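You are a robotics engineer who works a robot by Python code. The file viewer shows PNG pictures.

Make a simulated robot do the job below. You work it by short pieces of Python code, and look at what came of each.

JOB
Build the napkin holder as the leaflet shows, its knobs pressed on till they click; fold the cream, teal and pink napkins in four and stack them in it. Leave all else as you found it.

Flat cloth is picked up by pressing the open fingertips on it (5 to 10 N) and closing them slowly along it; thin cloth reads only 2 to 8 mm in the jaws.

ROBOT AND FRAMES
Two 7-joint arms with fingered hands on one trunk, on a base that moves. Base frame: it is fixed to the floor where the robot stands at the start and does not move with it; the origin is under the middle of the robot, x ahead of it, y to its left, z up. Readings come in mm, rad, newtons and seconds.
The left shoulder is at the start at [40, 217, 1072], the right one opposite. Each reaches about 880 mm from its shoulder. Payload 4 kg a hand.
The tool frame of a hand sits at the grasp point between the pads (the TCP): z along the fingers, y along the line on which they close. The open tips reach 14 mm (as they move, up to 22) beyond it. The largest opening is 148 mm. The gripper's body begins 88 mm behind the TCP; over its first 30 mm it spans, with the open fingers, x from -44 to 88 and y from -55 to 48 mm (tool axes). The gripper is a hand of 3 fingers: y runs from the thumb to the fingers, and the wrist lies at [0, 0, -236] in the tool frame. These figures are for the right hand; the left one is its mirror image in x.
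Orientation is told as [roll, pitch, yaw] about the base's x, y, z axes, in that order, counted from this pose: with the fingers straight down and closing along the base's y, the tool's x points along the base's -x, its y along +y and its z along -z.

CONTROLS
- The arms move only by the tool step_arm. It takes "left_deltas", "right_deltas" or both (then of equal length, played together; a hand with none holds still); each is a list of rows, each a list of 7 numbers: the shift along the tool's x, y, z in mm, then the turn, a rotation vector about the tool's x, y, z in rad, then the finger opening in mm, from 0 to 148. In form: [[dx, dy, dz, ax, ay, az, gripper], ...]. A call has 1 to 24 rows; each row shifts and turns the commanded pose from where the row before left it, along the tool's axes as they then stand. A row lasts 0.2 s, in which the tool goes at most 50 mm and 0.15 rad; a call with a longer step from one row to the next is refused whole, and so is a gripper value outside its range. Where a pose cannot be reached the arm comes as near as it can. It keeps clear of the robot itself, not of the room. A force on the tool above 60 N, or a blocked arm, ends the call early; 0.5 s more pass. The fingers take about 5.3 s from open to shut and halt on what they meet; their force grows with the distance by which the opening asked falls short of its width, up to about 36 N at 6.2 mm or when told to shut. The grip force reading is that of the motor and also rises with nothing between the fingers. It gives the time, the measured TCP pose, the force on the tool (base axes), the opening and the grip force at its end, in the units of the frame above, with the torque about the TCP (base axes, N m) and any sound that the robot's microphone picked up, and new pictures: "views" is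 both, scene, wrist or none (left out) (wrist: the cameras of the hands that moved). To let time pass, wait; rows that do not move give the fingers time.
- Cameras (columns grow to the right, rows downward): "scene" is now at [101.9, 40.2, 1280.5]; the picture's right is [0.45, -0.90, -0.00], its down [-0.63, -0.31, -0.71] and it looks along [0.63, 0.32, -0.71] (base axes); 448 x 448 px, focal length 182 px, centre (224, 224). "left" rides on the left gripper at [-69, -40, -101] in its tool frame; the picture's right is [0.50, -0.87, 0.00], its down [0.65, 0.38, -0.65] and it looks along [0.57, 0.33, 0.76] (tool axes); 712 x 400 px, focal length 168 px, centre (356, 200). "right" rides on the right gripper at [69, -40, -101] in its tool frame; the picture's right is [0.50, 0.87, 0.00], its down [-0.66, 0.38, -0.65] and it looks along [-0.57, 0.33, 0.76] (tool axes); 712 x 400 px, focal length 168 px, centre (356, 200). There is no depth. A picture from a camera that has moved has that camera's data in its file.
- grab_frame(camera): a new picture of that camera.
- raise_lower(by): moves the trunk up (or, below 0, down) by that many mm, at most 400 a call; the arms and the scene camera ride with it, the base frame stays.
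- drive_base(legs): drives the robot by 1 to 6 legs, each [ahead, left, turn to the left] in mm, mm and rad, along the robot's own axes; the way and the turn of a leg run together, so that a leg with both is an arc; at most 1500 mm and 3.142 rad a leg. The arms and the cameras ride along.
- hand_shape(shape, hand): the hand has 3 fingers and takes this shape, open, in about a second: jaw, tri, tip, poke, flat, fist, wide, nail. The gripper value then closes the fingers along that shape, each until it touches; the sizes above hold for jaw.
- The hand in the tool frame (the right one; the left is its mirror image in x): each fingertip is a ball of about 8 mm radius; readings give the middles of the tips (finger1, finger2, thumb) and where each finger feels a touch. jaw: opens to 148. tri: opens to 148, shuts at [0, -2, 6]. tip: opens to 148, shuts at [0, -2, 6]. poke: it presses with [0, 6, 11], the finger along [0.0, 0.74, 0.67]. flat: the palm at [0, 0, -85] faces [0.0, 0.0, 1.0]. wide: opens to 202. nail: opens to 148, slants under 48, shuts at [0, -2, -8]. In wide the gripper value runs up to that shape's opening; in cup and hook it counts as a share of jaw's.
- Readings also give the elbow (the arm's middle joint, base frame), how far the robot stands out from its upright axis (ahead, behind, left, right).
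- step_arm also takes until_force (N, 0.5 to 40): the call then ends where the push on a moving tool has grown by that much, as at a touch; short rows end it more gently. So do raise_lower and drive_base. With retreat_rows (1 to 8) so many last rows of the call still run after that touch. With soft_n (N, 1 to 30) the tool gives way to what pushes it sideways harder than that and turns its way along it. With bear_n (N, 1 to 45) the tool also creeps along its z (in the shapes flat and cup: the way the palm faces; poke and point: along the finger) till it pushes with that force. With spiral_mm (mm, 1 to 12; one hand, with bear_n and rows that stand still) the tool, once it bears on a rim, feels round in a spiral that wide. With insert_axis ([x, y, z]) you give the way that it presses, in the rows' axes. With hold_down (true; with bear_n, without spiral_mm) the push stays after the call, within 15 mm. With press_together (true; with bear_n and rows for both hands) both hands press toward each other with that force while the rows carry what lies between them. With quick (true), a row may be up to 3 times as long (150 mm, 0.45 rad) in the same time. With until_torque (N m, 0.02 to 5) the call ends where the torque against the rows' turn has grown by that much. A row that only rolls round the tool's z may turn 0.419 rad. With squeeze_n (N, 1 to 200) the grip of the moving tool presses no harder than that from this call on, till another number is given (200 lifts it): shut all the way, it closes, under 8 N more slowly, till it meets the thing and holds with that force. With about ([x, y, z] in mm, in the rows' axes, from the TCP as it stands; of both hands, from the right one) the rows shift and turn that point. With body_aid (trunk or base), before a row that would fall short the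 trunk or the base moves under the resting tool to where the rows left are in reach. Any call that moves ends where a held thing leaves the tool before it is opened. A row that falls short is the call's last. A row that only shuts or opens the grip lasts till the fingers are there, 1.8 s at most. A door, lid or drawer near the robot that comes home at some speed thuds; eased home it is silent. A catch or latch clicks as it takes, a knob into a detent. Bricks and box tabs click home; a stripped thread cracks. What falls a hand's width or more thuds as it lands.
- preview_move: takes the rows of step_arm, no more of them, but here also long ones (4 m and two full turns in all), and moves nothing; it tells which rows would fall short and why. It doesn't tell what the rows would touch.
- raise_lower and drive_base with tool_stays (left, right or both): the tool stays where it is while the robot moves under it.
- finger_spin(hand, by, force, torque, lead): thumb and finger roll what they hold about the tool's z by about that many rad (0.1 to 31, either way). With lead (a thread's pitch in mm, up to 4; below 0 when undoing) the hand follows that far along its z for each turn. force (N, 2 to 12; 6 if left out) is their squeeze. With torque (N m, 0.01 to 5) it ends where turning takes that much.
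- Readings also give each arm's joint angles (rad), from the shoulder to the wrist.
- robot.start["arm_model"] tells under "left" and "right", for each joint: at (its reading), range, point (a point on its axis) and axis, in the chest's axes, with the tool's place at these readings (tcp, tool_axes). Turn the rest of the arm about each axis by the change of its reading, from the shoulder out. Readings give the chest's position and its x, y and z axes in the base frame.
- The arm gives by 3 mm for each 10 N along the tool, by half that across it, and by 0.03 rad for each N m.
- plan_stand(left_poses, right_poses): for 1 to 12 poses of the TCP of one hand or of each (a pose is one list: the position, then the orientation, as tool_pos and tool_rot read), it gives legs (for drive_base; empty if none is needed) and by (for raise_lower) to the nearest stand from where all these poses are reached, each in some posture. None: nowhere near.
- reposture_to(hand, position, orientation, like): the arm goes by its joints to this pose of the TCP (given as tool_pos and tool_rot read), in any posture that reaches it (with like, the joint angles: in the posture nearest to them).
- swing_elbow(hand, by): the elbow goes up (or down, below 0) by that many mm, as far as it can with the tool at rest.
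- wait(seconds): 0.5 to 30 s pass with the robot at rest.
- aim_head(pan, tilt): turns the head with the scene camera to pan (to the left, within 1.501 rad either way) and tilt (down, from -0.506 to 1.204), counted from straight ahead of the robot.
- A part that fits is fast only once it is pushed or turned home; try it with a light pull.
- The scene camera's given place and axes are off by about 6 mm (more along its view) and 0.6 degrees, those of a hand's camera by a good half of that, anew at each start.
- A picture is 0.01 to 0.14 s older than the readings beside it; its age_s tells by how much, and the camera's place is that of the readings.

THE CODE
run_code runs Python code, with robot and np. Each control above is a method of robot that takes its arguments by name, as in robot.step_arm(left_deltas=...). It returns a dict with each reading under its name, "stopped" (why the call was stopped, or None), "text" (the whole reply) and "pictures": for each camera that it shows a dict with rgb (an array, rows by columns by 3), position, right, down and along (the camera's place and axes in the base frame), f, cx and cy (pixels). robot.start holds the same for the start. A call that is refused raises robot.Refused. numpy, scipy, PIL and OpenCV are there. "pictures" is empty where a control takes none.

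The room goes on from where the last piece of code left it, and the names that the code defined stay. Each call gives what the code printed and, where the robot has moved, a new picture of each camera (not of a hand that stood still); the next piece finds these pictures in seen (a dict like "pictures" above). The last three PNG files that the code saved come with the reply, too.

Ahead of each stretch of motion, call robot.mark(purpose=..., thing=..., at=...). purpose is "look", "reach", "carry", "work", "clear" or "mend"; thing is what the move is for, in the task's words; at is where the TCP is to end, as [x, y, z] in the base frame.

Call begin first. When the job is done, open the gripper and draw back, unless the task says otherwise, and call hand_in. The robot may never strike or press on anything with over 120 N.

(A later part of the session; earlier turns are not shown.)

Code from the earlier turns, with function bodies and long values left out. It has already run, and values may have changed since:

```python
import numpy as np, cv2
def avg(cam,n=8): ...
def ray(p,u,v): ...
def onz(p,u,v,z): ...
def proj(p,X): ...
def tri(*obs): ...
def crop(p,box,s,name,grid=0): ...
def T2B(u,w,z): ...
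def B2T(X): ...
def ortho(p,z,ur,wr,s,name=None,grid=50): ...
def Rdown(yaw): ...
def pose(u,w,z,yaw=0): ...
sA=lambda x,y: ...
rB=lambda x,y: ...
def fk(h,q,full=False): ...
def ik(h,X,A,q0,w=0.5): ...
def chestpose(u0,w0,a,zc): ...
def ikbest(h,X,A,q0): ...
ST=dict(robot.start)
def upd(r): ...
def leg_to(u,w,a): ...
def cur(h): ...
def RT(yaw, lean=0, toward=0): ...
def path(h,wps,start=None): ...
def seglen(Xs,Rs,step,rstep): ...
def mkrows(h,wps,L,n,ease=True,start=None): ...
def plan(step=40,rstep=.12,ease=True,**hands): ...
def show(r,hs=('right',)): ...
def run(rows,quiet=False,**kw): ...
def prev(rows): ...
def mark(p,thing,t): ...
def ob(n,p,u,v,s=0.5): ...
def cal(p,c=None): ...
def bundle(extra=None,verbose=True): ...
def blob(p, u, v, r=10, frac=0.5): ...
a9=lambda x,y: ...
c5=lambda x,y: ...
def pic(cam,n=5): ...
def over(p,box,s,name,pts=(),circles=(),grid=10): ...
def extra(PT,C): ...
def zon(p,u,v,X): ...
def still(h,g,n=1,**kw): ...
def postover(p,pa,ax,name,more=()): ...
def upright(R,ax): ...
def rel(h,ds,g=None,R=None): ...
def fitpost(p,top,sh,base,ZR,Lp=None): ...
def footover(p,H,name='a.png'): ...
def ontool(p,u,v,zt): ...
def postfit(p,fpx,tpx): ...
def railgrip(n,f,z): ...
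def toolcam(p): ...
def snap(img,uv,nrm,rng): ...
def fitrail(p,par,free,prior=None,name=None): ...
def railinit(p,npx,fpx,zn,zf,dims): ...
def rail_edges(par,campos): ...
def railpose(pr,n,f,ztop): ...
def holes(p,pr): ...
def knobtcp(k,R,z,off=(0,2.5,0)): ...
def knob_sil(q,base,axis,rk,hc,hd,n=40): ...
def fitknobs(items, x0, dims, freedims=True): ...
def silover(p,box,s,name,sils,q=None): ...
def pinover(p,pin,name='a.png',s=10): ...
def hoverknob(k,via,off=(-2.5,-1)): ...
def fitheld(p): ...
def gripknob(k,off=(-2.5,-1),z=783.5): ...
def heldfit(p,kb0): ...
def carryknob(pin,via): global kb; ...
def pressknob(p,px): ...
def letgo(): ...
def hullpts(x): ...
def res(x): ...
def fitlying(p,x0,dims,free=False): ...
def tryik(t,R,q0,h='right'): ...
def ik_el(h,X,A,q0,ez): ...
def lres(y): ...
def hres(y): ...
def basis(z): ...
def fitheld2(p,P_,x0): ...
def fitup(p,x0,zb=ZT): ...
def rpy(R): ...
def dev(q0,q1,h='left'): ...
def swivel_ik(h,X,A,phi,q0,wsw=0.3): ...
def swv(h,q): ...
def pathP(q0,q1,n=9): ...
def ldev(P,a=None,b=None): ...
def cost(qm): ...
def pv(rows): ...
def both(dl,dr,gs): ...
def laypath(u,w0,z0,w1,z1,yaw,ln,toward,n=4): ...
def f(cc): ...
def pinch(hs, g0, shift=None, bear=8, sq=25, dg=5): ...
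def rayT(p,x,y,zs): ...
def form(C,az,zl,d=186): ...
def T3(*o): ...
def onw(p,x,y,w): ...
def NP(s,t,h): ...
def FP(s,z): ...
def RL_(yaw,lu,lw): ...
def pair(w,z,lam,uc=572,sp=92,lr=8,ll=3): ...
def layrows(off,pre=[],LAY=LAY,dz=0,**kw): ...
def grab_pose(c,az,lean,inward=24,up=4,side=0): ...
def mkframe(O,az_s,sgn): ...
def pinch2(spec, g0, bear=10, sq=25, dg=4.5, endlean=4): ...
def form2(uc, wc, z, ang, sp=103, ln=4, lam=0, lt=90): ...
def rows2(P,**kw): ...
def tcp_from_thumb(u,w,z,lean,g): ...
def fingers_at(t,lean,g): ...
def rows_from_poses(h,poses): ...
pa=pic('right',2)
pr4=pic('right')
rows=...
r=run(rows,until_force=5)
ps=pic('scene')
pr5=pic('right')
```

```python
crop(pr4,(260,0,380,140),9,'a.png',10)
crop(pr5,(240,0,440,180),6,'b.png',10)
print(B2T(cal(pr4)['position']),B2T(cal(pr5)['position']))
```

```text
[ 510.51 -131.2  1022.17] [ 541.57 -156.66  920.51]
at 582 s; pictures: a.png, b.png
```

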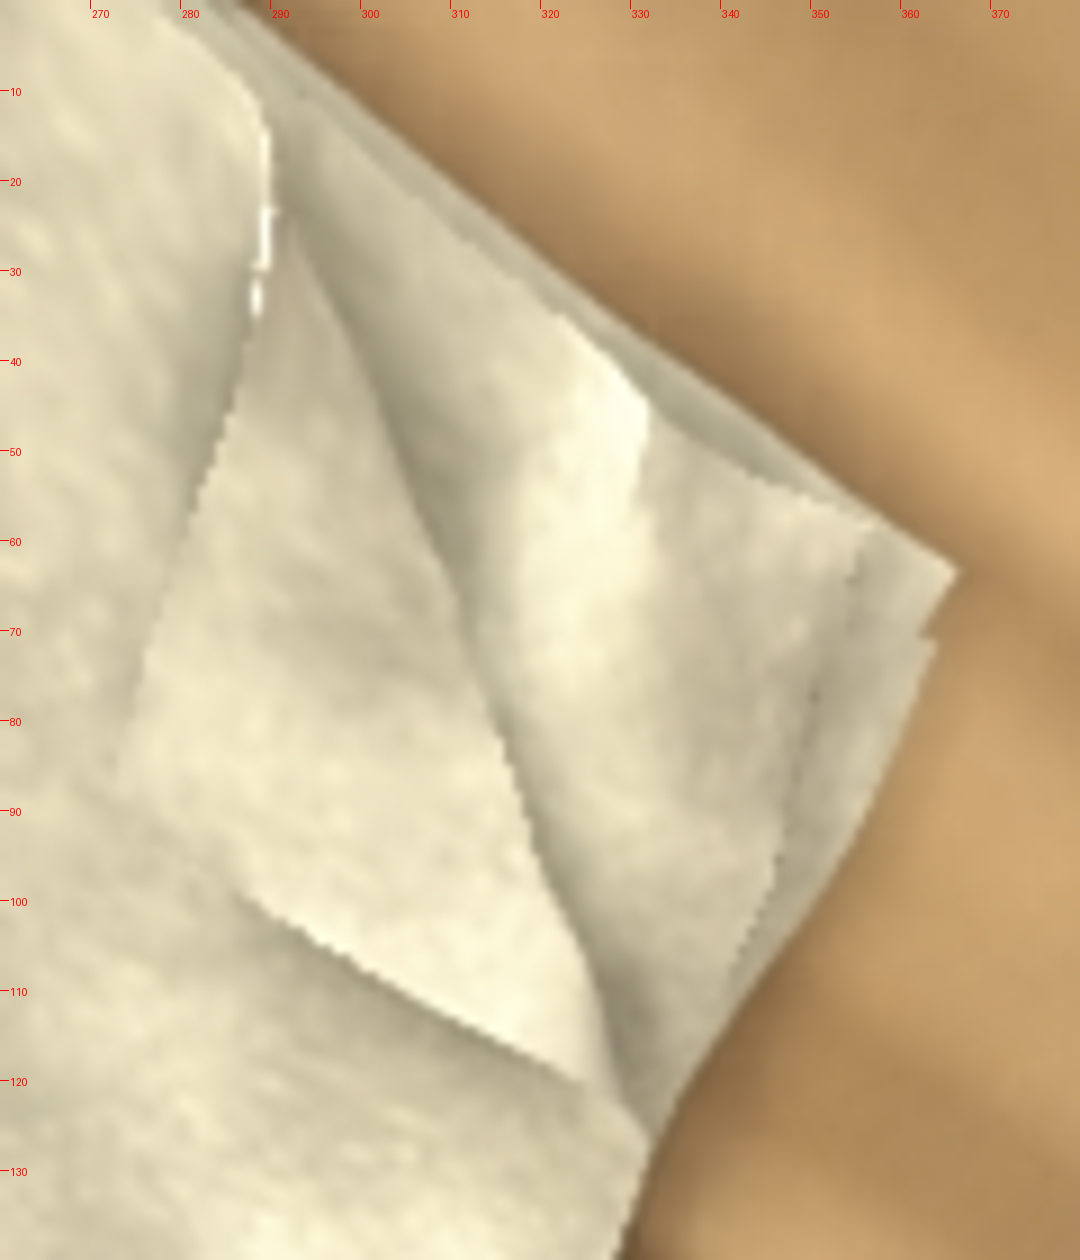

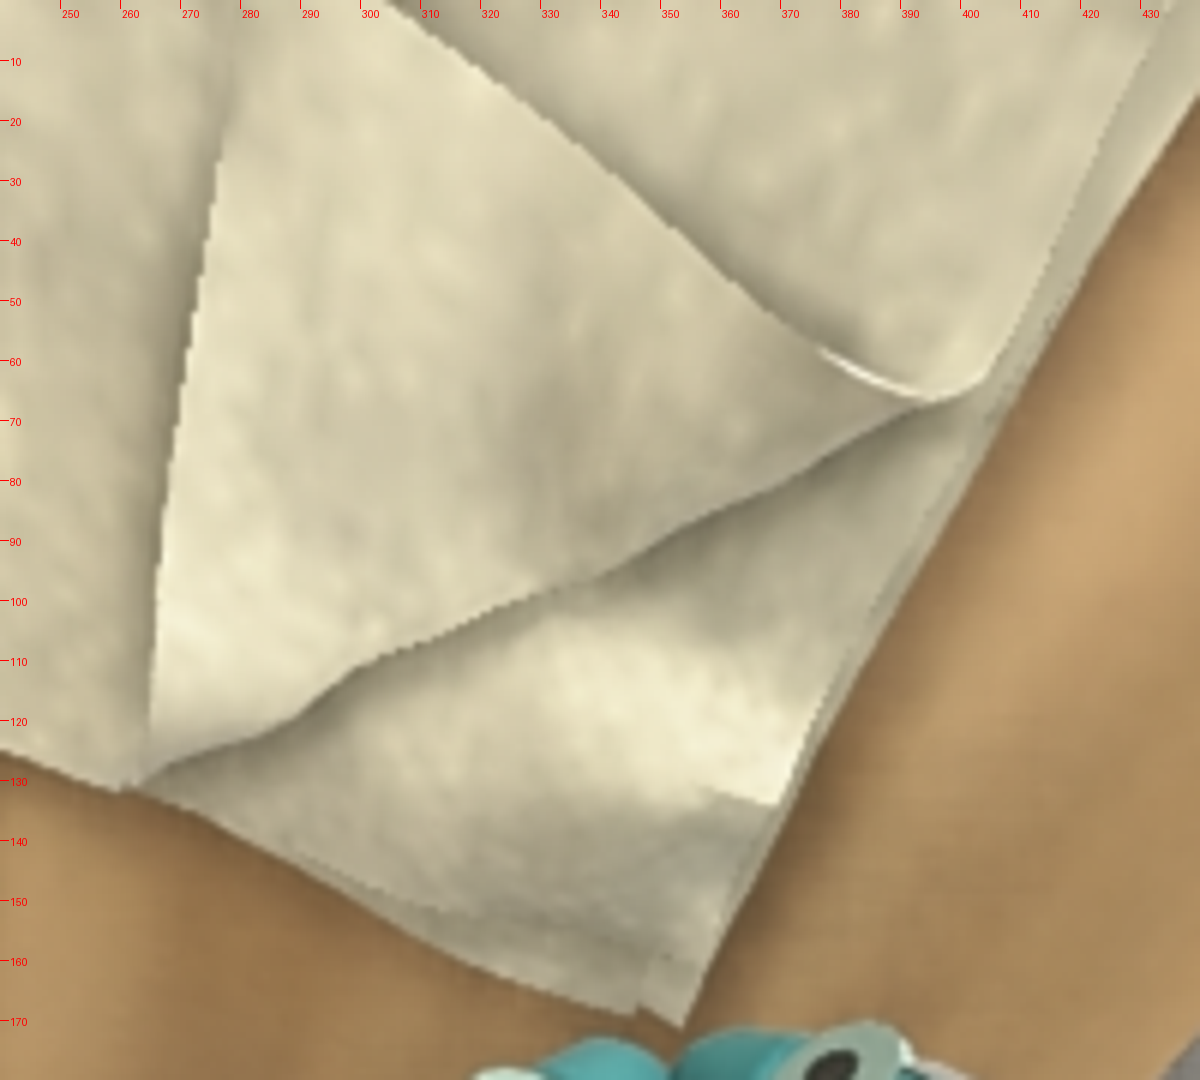

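```python
def T3f(*o):
    X,e=tri(*[(cal(p),x,y) for p,x,y in o]);return B2T(X).round(1),e
print('corner',T3f((pr4,366.5,63.5),(pr5,353.5,171)))
print('corner2',T3f((pr4,364,71),(pr5,346,169)))
print('junction',T3f((pr4,332,127),(pr5,261,131)))
print('bump',T3f((pr4,332,45),(pr5,370,133)))
def curve3(pa,A,pb,Bc,n=8):
    # stereo match of two polylines
    A=np.array(A,float);Bc=np.array(Bc,float)
    def res(P,m):
        s=np.r_[0,np.cumsum(np.linalg.norm(np.diff(P,axis=0),axis=1))];t=np.linspace(0,s[-1],m);return np.c_[np.interp(t,s,P[:,0]),np.interp(t,s,P[:,1])]
    Bs=res(Bc,200);ca,cb=cal(pa),cal(pb)
    for a in res(A,n):
        best=min(((tri((ca,*a),(cb,*b))) for b in Bs),key=lambda r:sum(r[1]))
        print('  ',B2T(best[0]).round(1),best[1])
print('near edge');curve3(pr4,[(289.5,14),(289.5,28),(285.5,45),(280,62),(275,78)],pr5,[(404,62),(395,67),(377,58),(345,33),(305,0)])
print('far edge');curve3(pr4,[(286,99),(305,110),(324,120)],pr5,[(278,10),(272,55),(267,90),(264.5,120)])
print('fold');curve3(pr4,[(294,26),(303,48),(311,69),(317,86),(326,109),(330,124)],pr5,[(390,68),(355,87),(335,97),(300,111),(285,121),(265,129)])
```

```text
corner (array([512.6, -85. , 794.1]), [0.3, 0.3])
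corner2 (array([519.3, -83.9, 793.8]), [0.4, 0.4])
junction (array([587.9, -90.5, 799. ]), [1.5, 1.5])
bump (array([ 517.2, -123.5,  806.8]), [0.3, 0.3])
near edge
   [ 517.7 -162.7  802. ] [0.0, 0.0]
   [ 522.6 -159.6  813.9] [0.0, 0.0]
   [ 528.8 -159.2  812. ] [0.0, 0.0]
   [ 535.5 -159.3  812. ] [0.0, 0.0]
   [ 542.9 -160.   810.9] [0.0, 0.0]
   [ 550.6 -160.8  810.7] [0.0, 0.0]
   [ 559.4 -161.9  807.7] [0.0, 0.0]
   [ 569.  -163.2  804.5] [0.0, 0.0]
far edge
   [ 605.  -154.4  736. ] [0.6, 0.6]
   [ 644.1 -152.9  620.6] [0.4, 0.4]
   [ 740.5 -149.3  336.1] [0.0, 0.0]
   [ 766.8 -129.4  261.2] [0.0, 0.0]
   [ 744.2 -109.1  330.2] [0.0, 0.0]
   [694.2 -97.2 478.8] [0.0, 0.0]
   [649.7 -92.5 610.9] [0.0, 0.0]
   [619.1 -90.6 701.6] [0.0, 0.0]
fold
   [ 522.9 -157.6  801.2] [0.1, 0.1]
   [ 529.2 -150.5  801.6] [0.0, 0.0]
   [ 536.  -143.   802.9] [0.0, 0.0]
   [ 543.6 -135.   803.7] [0.1, 0.1]
   [ 552.5 -126.4  803.6] [0.0, 0.0]
   [ 562.6 -116.5  800.9] [0.0, 0.0]
   [ 571.7 -106.1  806.2] [0.0, 0.0]
   [584.3 -95.  802.5] [1.6, 1.6]
at 582 s; pictures: none, as the robot has not moved
```

```python
def tips_tool(g):
    s=g/148;return np.array([[7+64*s,4+37*s,6],[-7-64*s,4+37*s,6],[0,-8-74*s,6]])
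def tcp_for_tip(t,R,g,k,h='right'):
    v=tips_tool(g)[k].copy()
    if h=='left': v[0]*=-1
    return tuple(np.array(t,float)-B2T(R@v))
Rk=RT(140,12,110)
t0=tcp_for_tip((549,-174,822),Rk,60,0);t1=tcp_for_tip((549,-173,805),Rk,60,0)
print(t0,t1,[ (np.array(t1)+B2T(Rk@v)).round() for v in tips_tool(60)])
mark('mend','cream napkin',t1)
rows=plan(right=[((520,-105,848),RT(105,4,110),60),((t0[0],t0[1],850),RT(135,10,110),60),(t0,Rk,60)],step=12,rstep=.1)
print(len(rows['right_deltas']))
r=run(rows,quiet=True)
r=run(plan(right=[(t1,Rk,60)],step=5),until_force=3)
X,R=cur('right');print([B2T(X+R@np.array(t)).round() for t in ST['right_fingertips']])
pr6=pic('right')
crop(pr6,(200,60,520,300),4,'a.png',20)
```

```text
(np.float64(536.6858155564322), np.float64(-140.22111832592296), np.float64(835.7761884645822)) (np.float64(536.6858155564322), np.float64(-139.22111832592296), np.float64(818.7761884645822)) [array([ 549., -173.,  805.]), array([ 499., -132.,  817.]), array([ 561., -109.,  817.])]
11
right T [ 536.3  -139.02  819.  ] rpy [ -6.07 -10.08 140.58] F [ 0.45  0.02 -0.1 ] M [-0.02, 0.08, 0.02] gap 61.4 gf 0.0 q [1.421, 0.34, -1.929, 1.752, -2.028, 1.19, 0.239]
t 585.8 stopped None ["right joints allow a turn about the tool's z of: [3.316, -3.316]"]
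[array([ 548., -173.,  805.]), array([ 498., -131.,  817.]), array([ 561., -109.,  818.])]
at 586 s; pictures: scene, right, a.png
```

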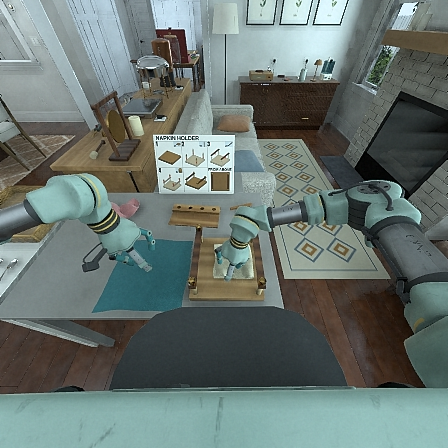

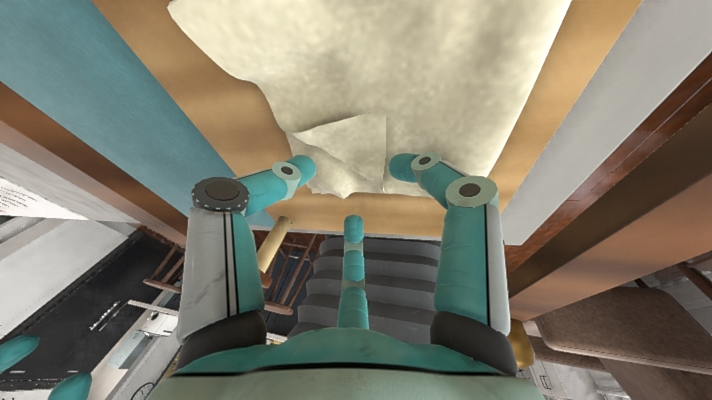

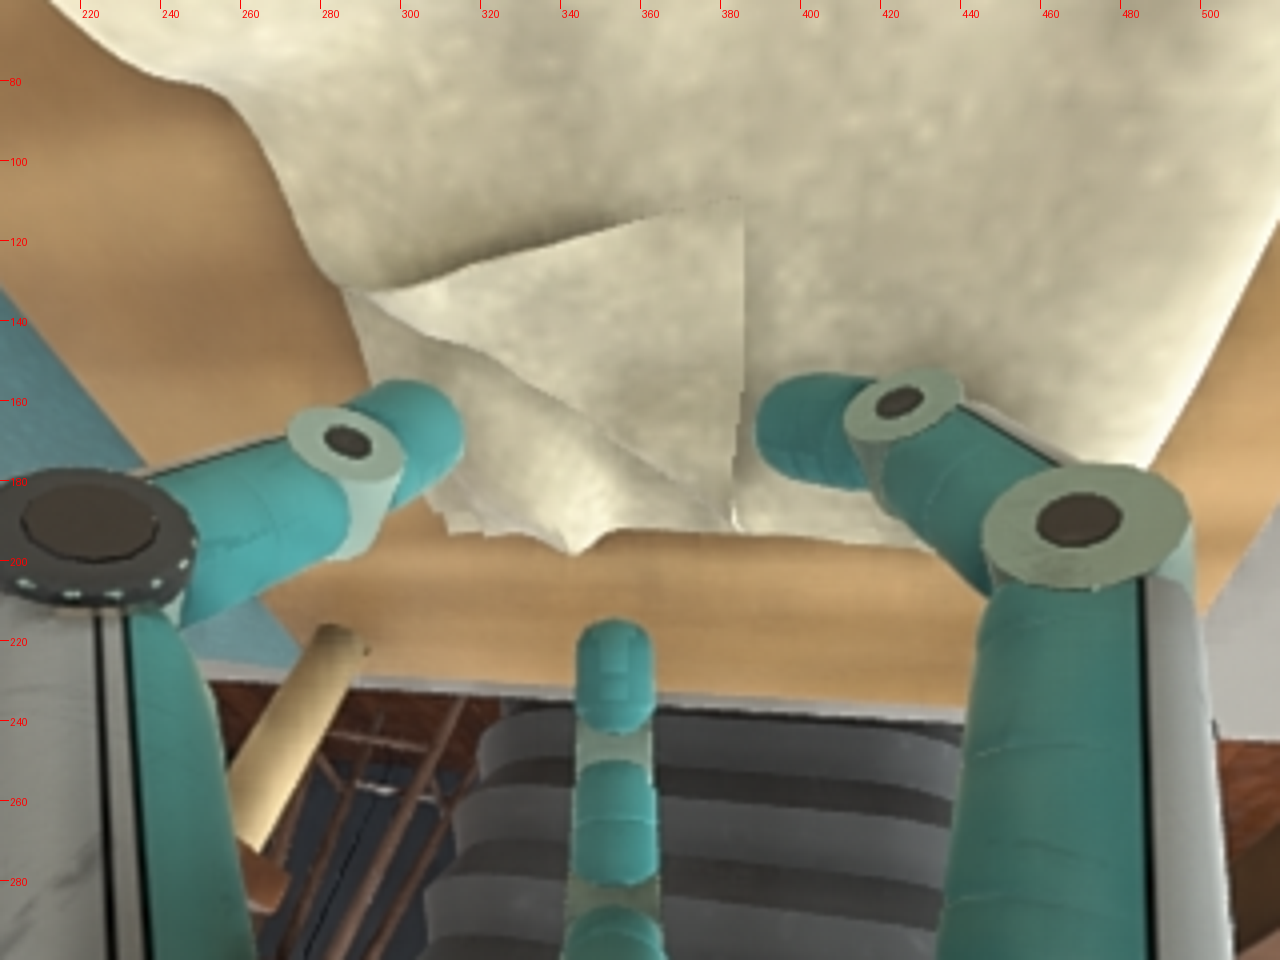

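```python
poses=[(tcp_for_tip(t,Rk,60,0),Rk,60.) for t in [(548,-168,804),(547,-162,804),(546,-156,804),(545,-150,804.5),(544,-145,805)]]
r=run(rows_from_poses('right',poses))
pr6=pic('right')
crop(pr6,(200,60,520,300),4,'a.png',20)
```

```text
right T [ 531.59 -111.38  818.5 ] rpy [ -6.02 -10.77 140.58] F [ 0.01 -0.22 -1.  ] M [0.09, 0.03, 0.0] gap 61.4 gf 0.1 q [1.407, 0.278, -1.913, 1.717, -2.025, 1.199, 0.264]
t 587.1 stopped None ["right joints allow a turn about the tool's z of: [3.316, -3.316]"]
at 587 s; pictures: scene, right, a.png
```

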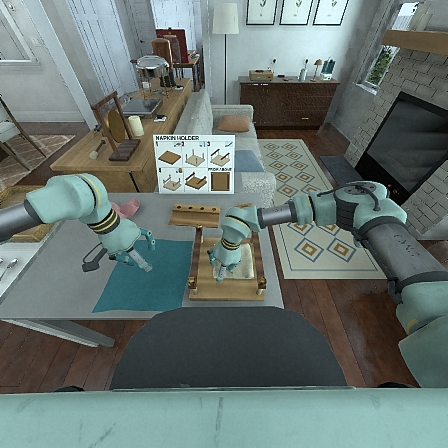

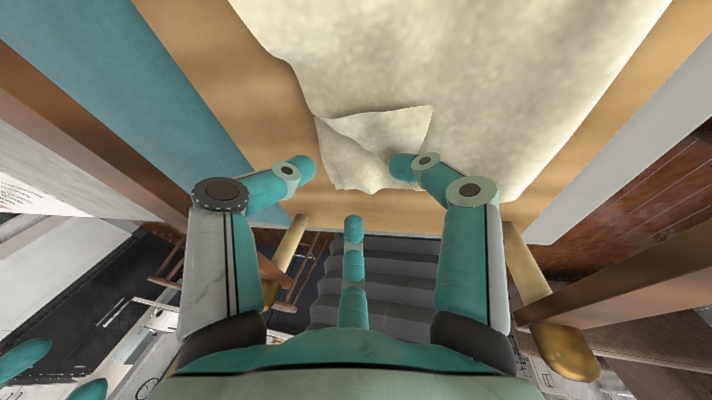

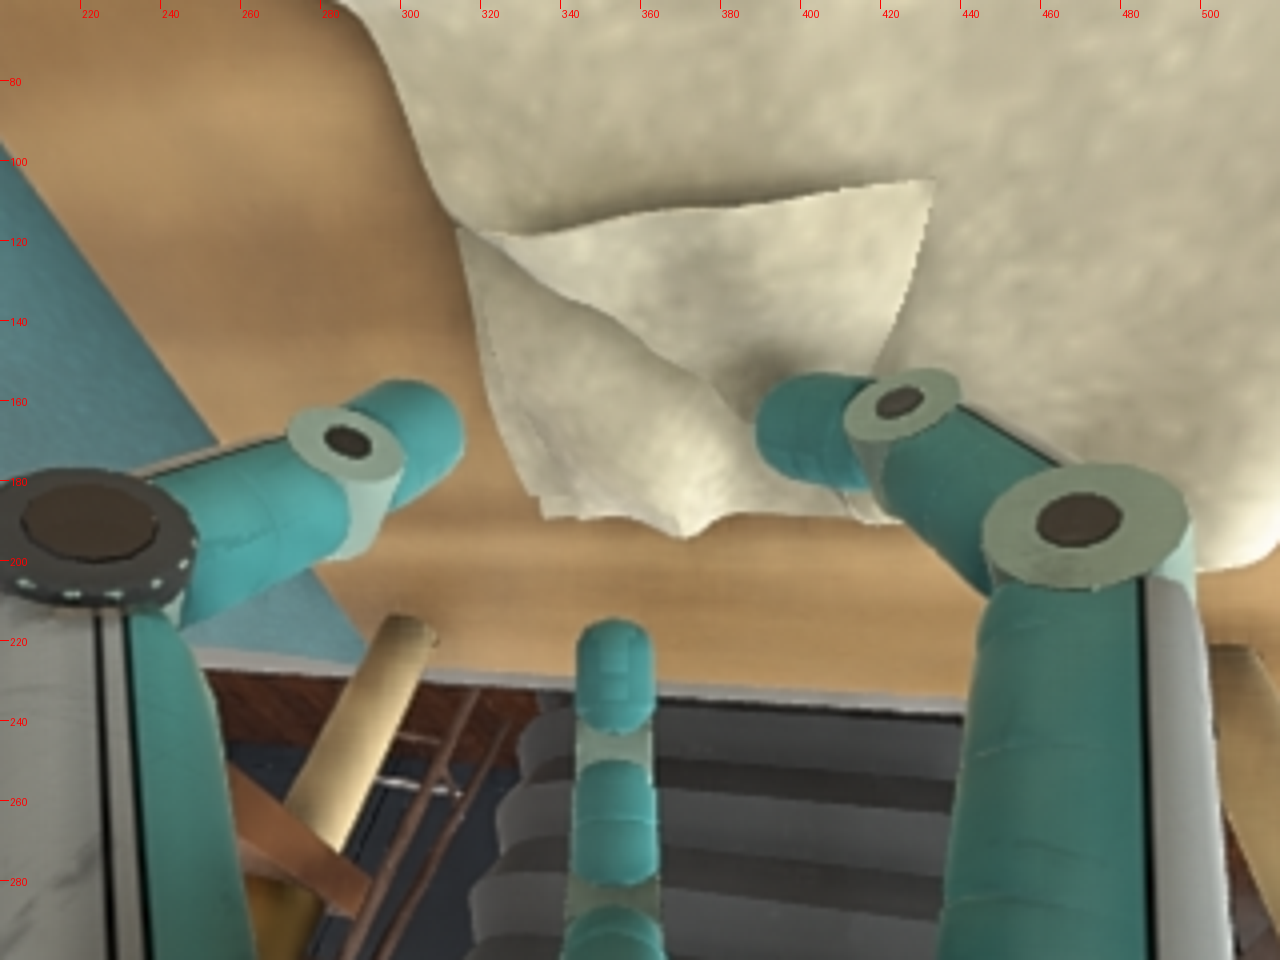

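```python
Rk=RT(140,16,120)
P=lambda t,g=44:(tcp_for_tip(t,Rk,g,0),Rk,float(g))
mark('mend','cream napkin',P((535,-116,802))[0])
r=run(plan(right=[P((550,-147,818)),P((566,-152,820)),P((570,-153,808))],step=9),quiet=True)
r=run(plan(right=[P((570,-153,798))],step=2,ease=False),until_force=3)
X,R=cur('right');tp=B2T(X+R@np.array(ST['right_fingertips'][0]));print(tp)
pr6=pic('right')
crop(pr6,(200,60,520,300),4,'a.png',20)
```

```text
right T [ 561.26 -127.16  812.3 ] rpy [ -5.9  -15.01 140.58] F [-0.22 -0.01  0.6 ] M [0.03, -0.04, 0.0] gap 44.5 gf 0.0 q [1.377, 0.312, -1.876, 1.566, -1.871, 1.189, 0.026]
t 590.5 stopped None ["right joints allow a turn about the tool's z of: [3.491, -2.967]"]
[ 568.79 -152.41  798.83]
at 590 s; pictures: scene, right, a.png
```

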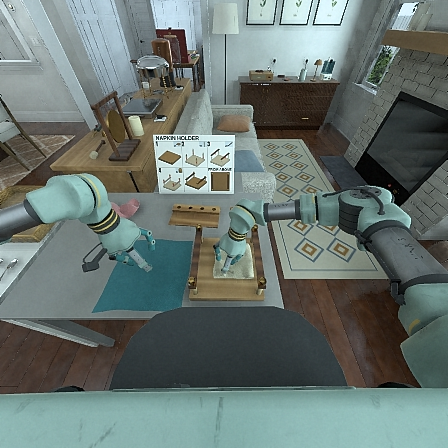

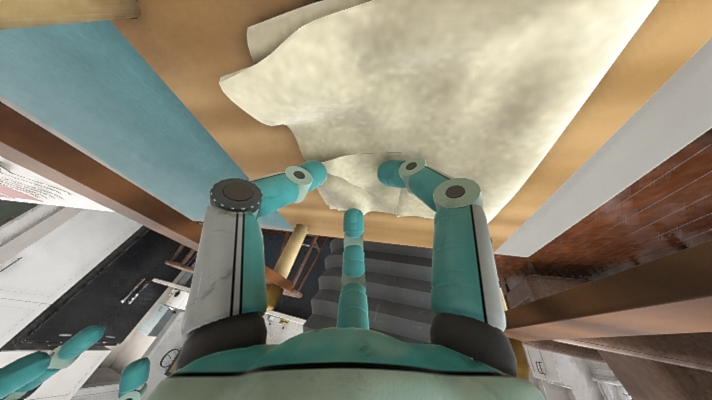

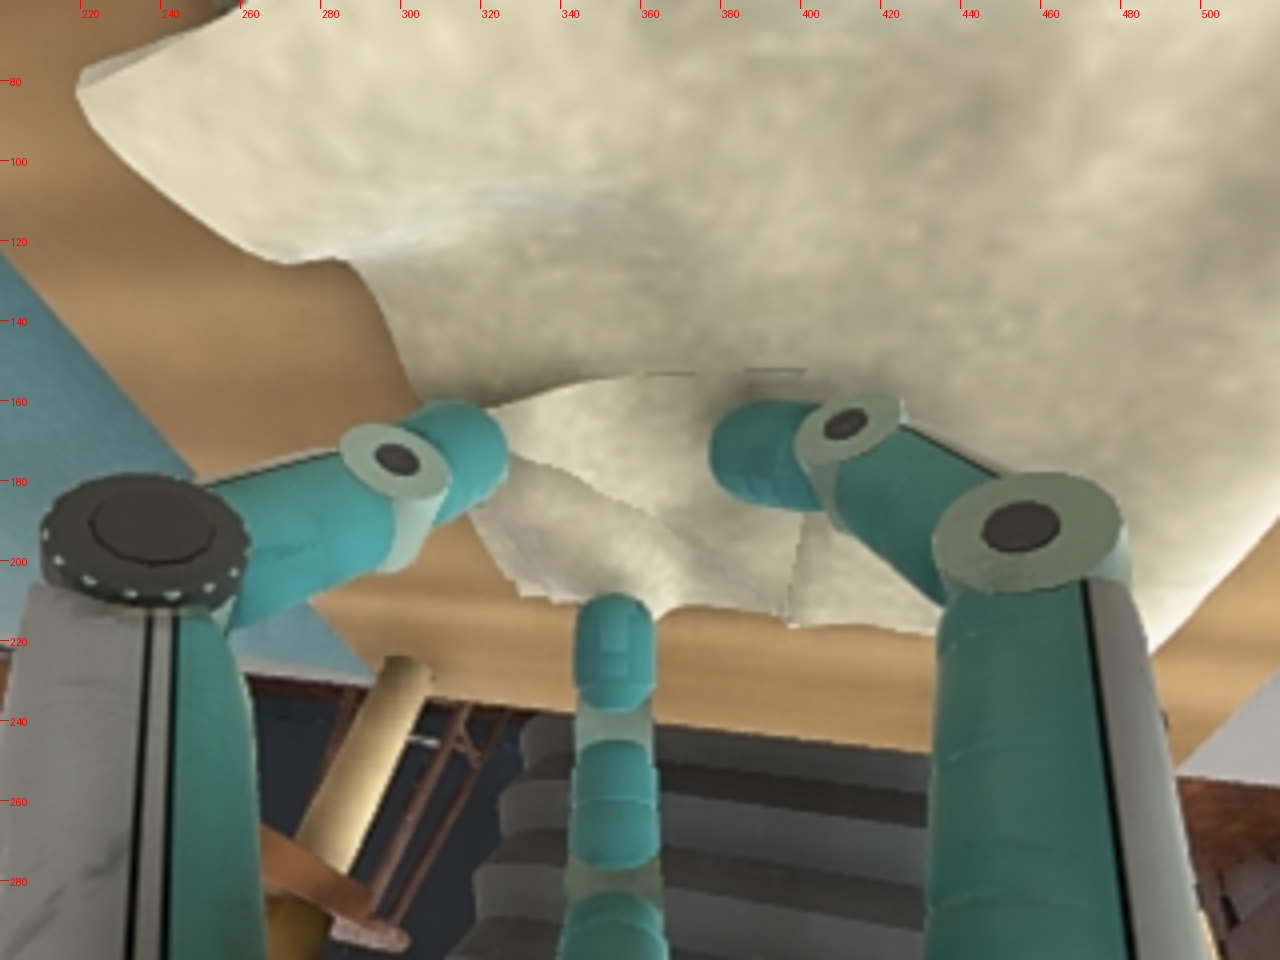

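```python
r=run(rows_from_poses('right',[P(t) for t in [(570,-153,796.5),(570,-153,796.5),(566,-149,796.5),(562,-144,796.5),(558,-139,796.5),(554,-134,796.5)]]))
pr6=pic('right')
crop(pr6,(200,20,520,260),4,'a.png',20)
ortho(cal(pr6),796,(420,720),(-290,20),3,'r.png');
```

```text
right T [ 546.29 -109.13  811.9 ] rpy [ -5.39 -14.9  140.81] F [ 1.03 -1.64  4.6 ] M [0.02, -0.08, 0.0] gap 44.8 gf 0.0 q [1.384, 0.271, -1.897, 1.59, -1.883, 1.176, 0.096]
t 592.1 stopped None ["right joints allow a turn about the tool's z of: [3.491, -3.142]"]
at 592 s; pictures: scene, right, a.png, r.png
```

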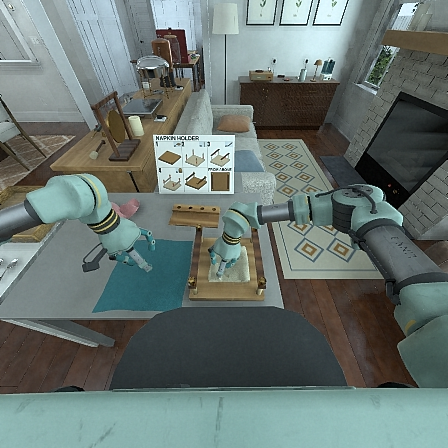

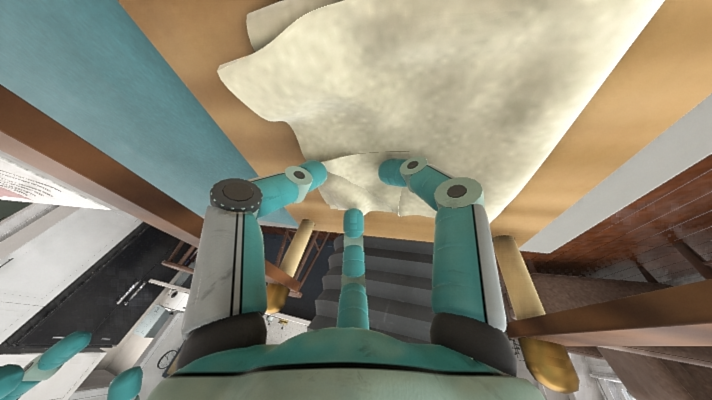

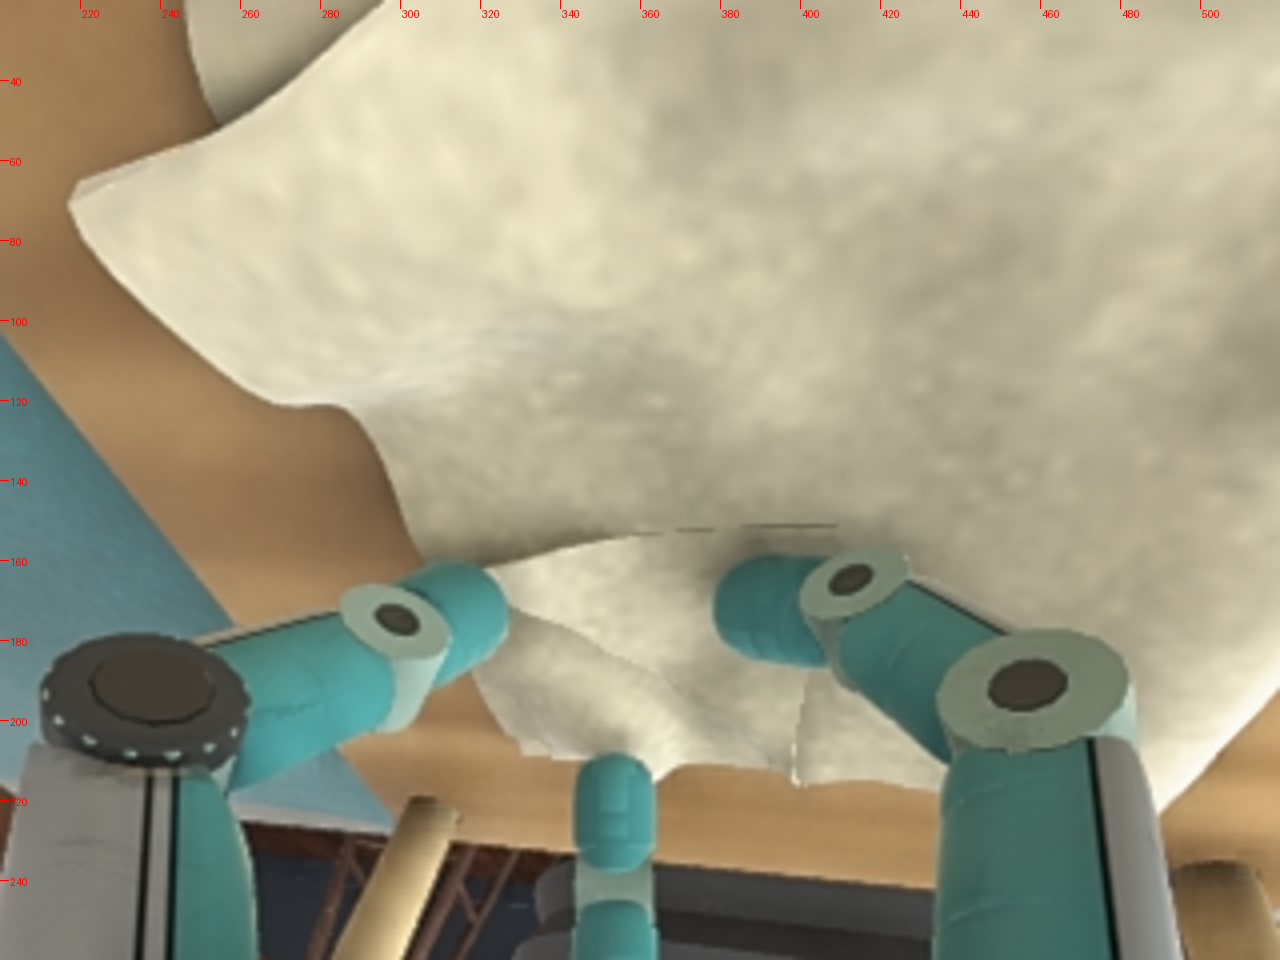

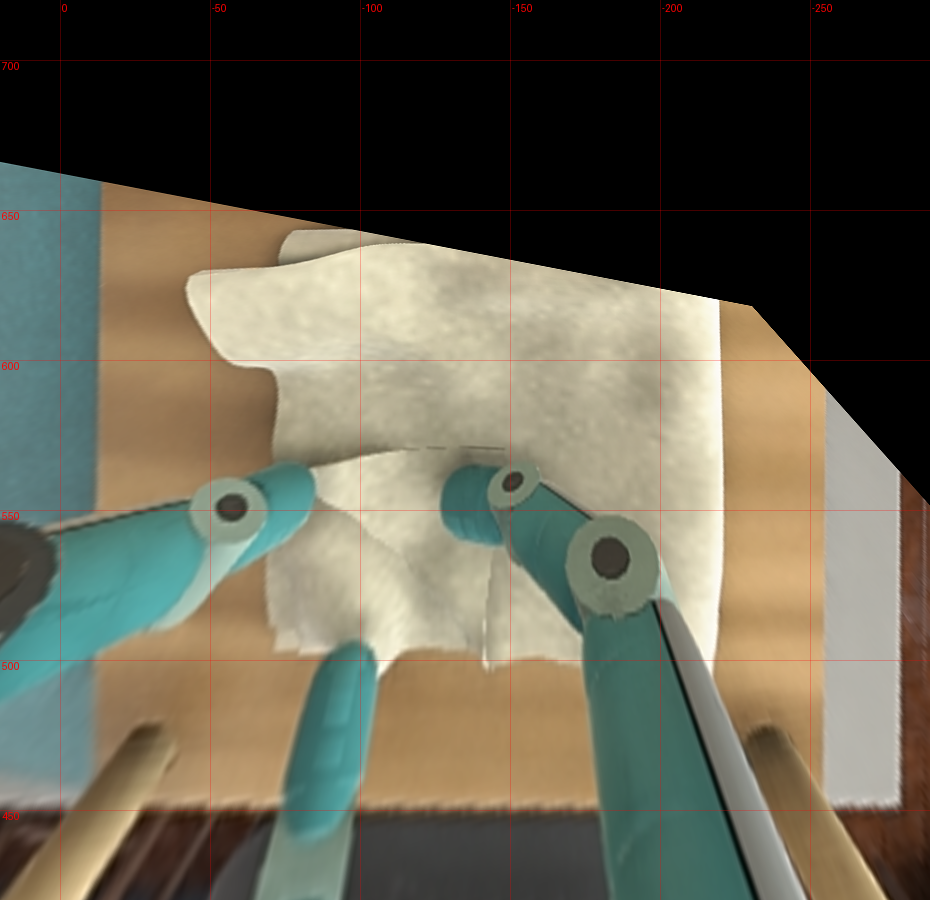

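```python
Rp=RT(133,14,43)
PA=lambda t,g:(tcp_for_tip(t,Rp,g,0),Rp,float(g))
X,R=cur('right');c=B2T(X)
print([ (np.array(PA((583,-165,797),30)[0])+B2T(Rp@v)).round() for v in tips_tool(30)],[ (np.array(PA((583,-165,797),92)[0])+B2T(Rp@v)).round() for v in tips_tool(92)])
mark('mend','cream napkin',PA((583,-165,797),92)[0])
r=run(plan(right=[((c[0],c[1],c[2]+14),None,44),PA((580,-162,816),30),PA((583,-165,803),30)],step=7,rstep=.06),quiet=True)
r=run(plan(right=[PA((583,-165,796),30)],step=2.5,ease=False),until_force=5)
pr6=pic('right')
crop(pr6,(200,20,520,260),4,'a.png',20)
ortho(cal(pr6),794,(420,720),(-290,20),3,'r.png');print(ST.get('right_touch'))
```

```text
[array([ 583., -165.,  797.]), array([ 556., -136.,  797.]), array([ 594., -128.,  805.])] [array([ 583., -165.,  797.]), array([519., -97., 797.]), array([609., -77., 817.])]
right T [ 576.35 -143.39  807.4 ] rpy [-13.81  -0.11 133.07] F [-0.26 -0.1   2.5 ] M [0.07, 0.06, 0.01] gap 30.1 gf 0.1 q [1.419, 0.326, -1.984, 1.789, -2.358, 1.169, 0.578]
t 596.3 stopped stopped in row 2 (right hand): the force on the tool changed by as much as was asked; the commanded pose now lies on the row's line, as far along as the tool got ["right joints allow a turn about the tool's z of: [2.967, -4.014]", "stopped in row 2 (right hand): the force on the tool changed by as much as was asked; the commanded pose now lies on the row's line, as far along as the tool got"]
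[None, None, [0.4, -38.9, 14.3]]
at 596 s; pictures: scene, right, a.png, r.png
```

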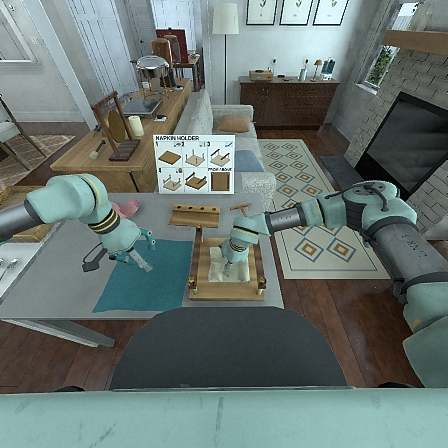

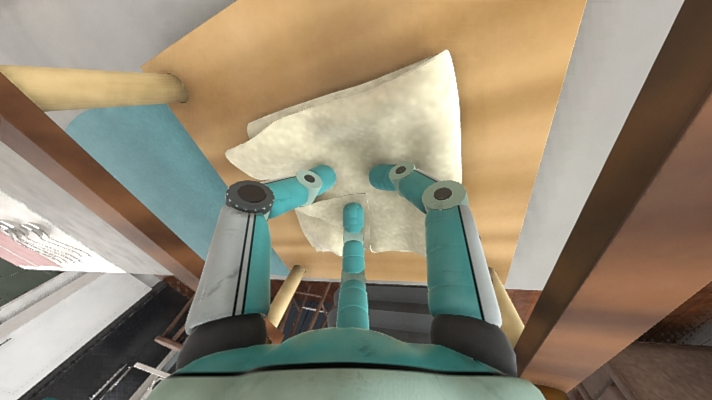

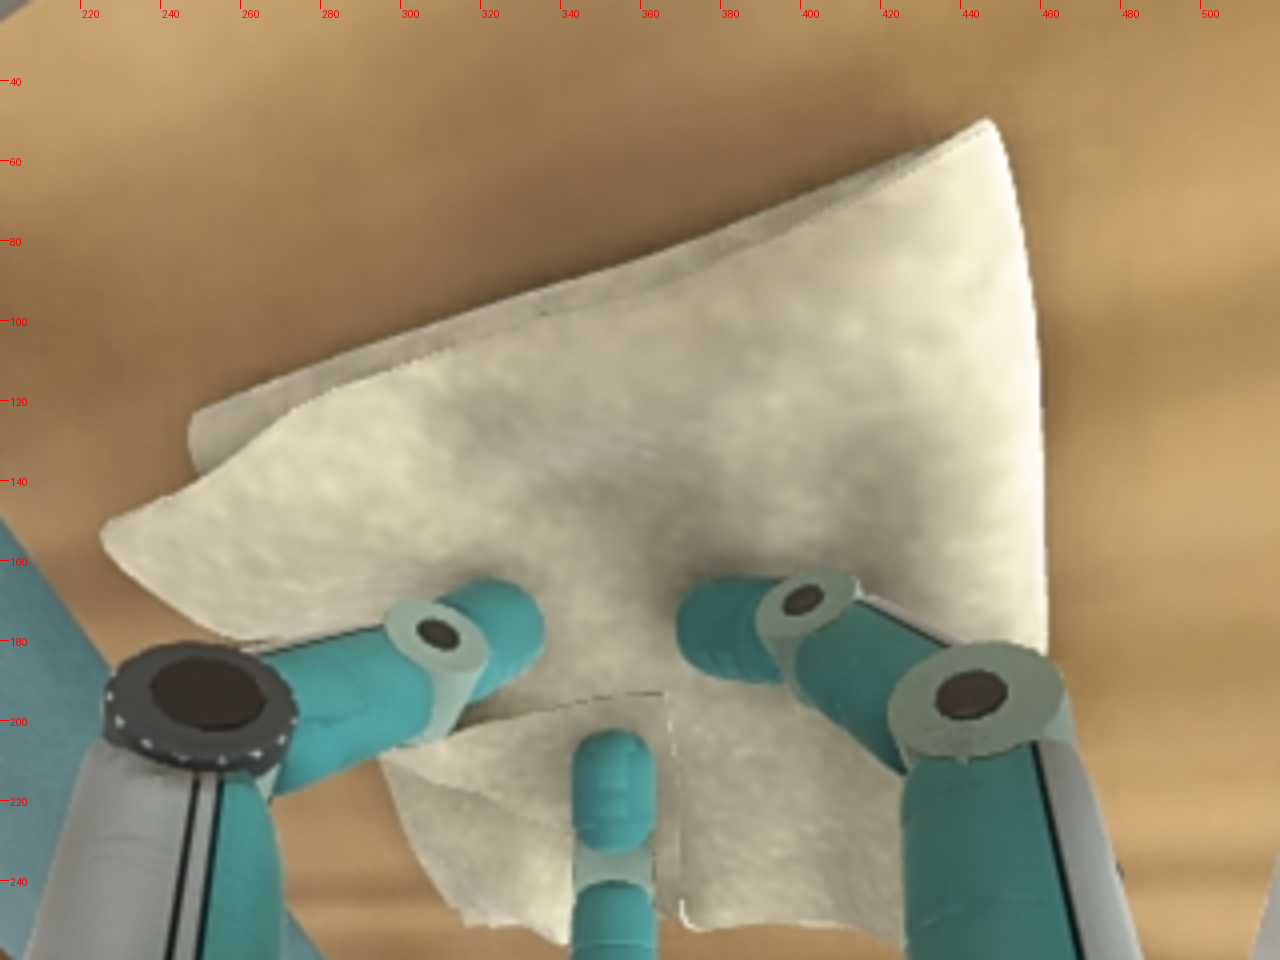

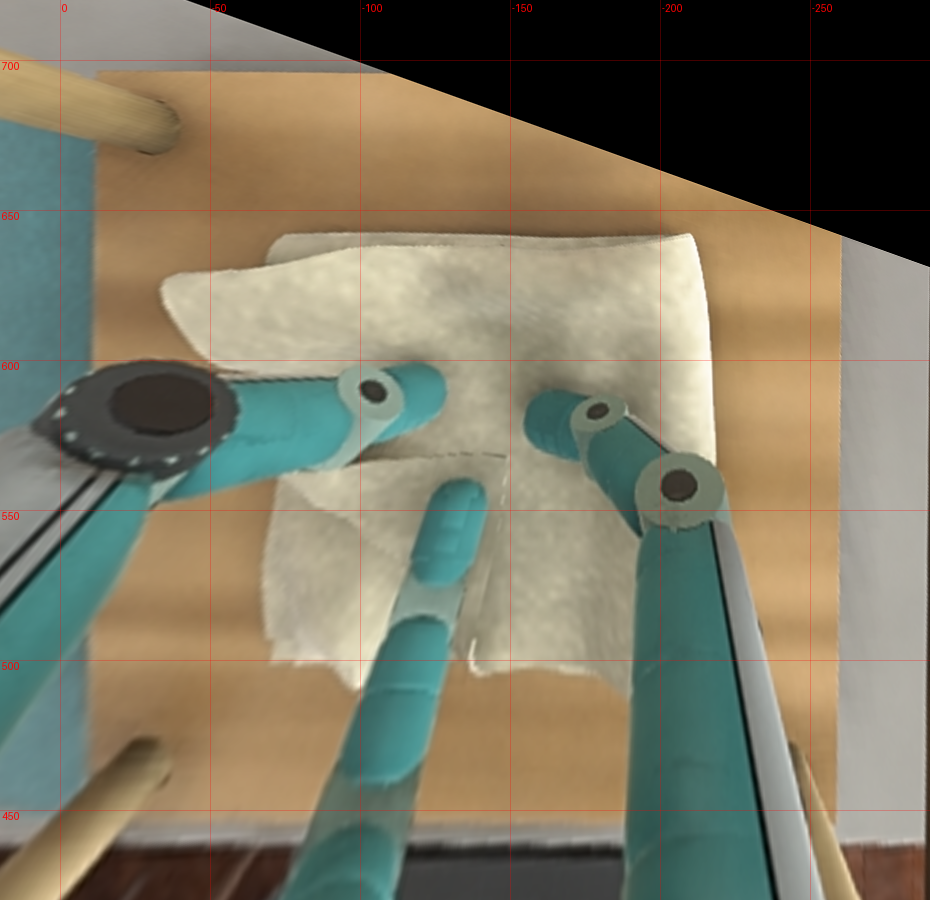

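```python
c=B2T(cur('right')[0]);p0=np.array(PA((583,-165,797),30)[0]);off=c-p0;off[2]=-0.5;print(off)
gs=[30,35,40,45,50,55,60,65]
r=run(rows_from_poses('right',[(tuple(np.array(PA((583,-165,797),g)[0])+off),Rp,float(g)) for g in gs]))
pr6=pic('right')
crop(pr6,(200,60,520,300),4,'a.png',20)
ortho(cal(pr6),794,(420,720),(-290,20),3,'r.png');
```

```text
[-0.12  0.38 -0.5 ]
right T [ 571.46 -127.    806.7 ] rpy [-13.92   0.11 132.67] F [-0.21 -1.   -0.5 ] M [0.2, 0.02, 0.03] gap 51.2 gf 0.1 q [1.412, 0.284, -1.977, 1.78, -2.377, 1.194, 0.611]
t 598.4 stopped None ["right joints allow a turn about the tool's z of: [2.967, -4.189]"]
at 599 s; pictures: scene, right, a.png, r.png
```

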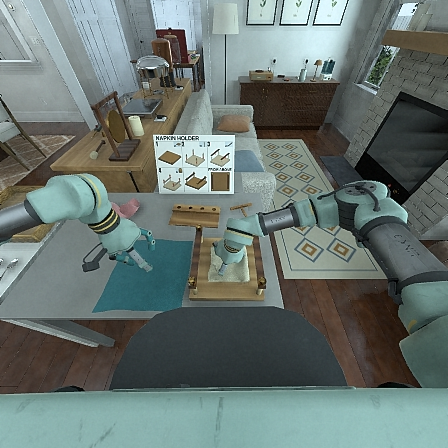

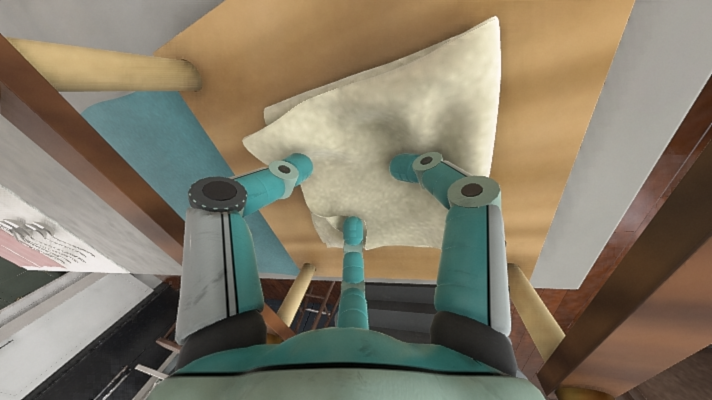

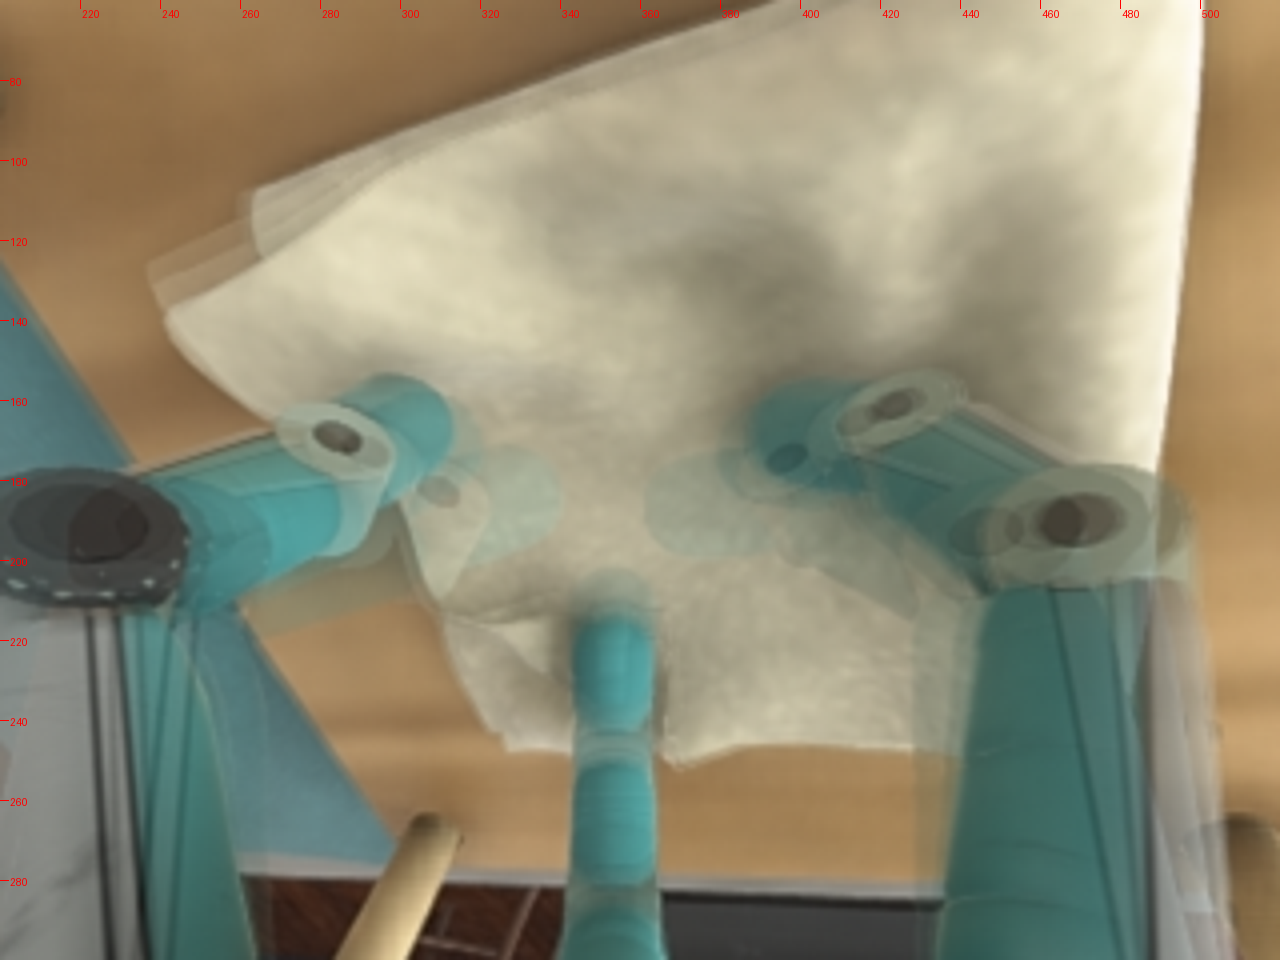

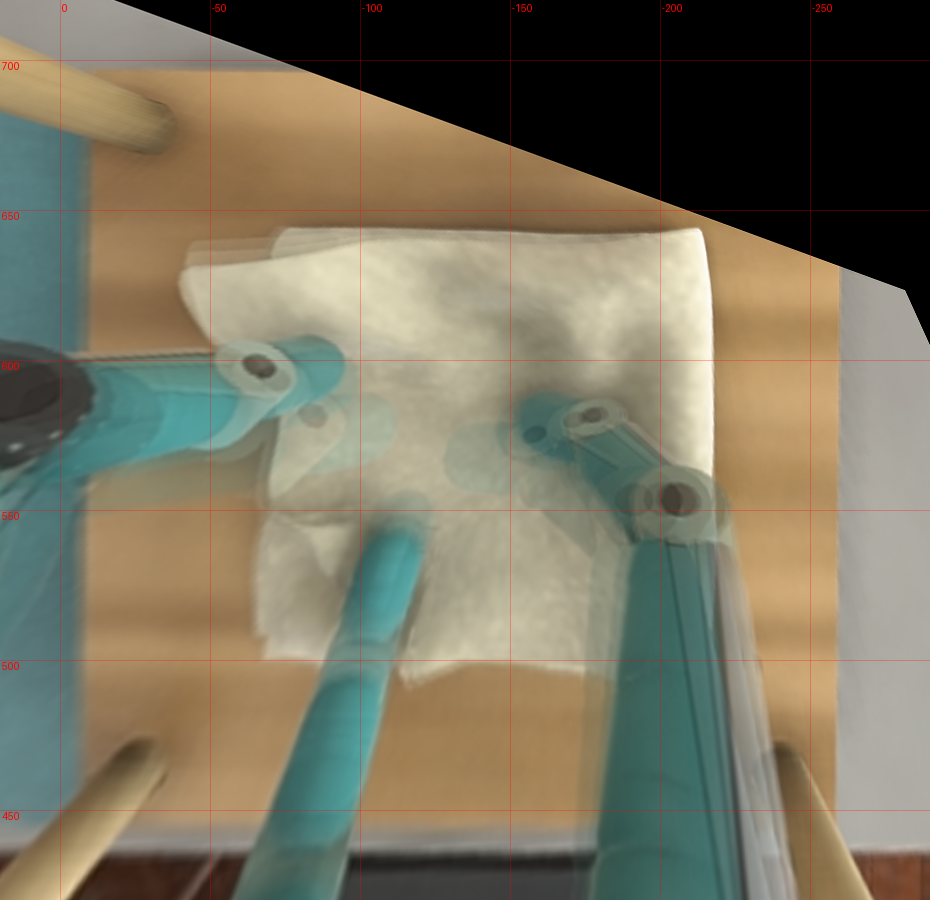

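```python
r=upd(robot.grab_frame(camera='right'));print(ST['right_fingertips'],ST['right_finger_gap'],ST['right_contact_force'])
pr6=pic('right',3)
crop(pr6,(200,60,520,300),4,'a.png',20)
ortho(cal(pr6),794,(420,720),(-290,20),3,'r.png');
```

```text
[[22.4, 12.5, 1.1], [-23.1, 13.0, 1.8], [0.3, -25.2, 2.0]] 51.2 [0.2, -1.0, -0.5]
at 599 s; pictures: a.png, r.png
```

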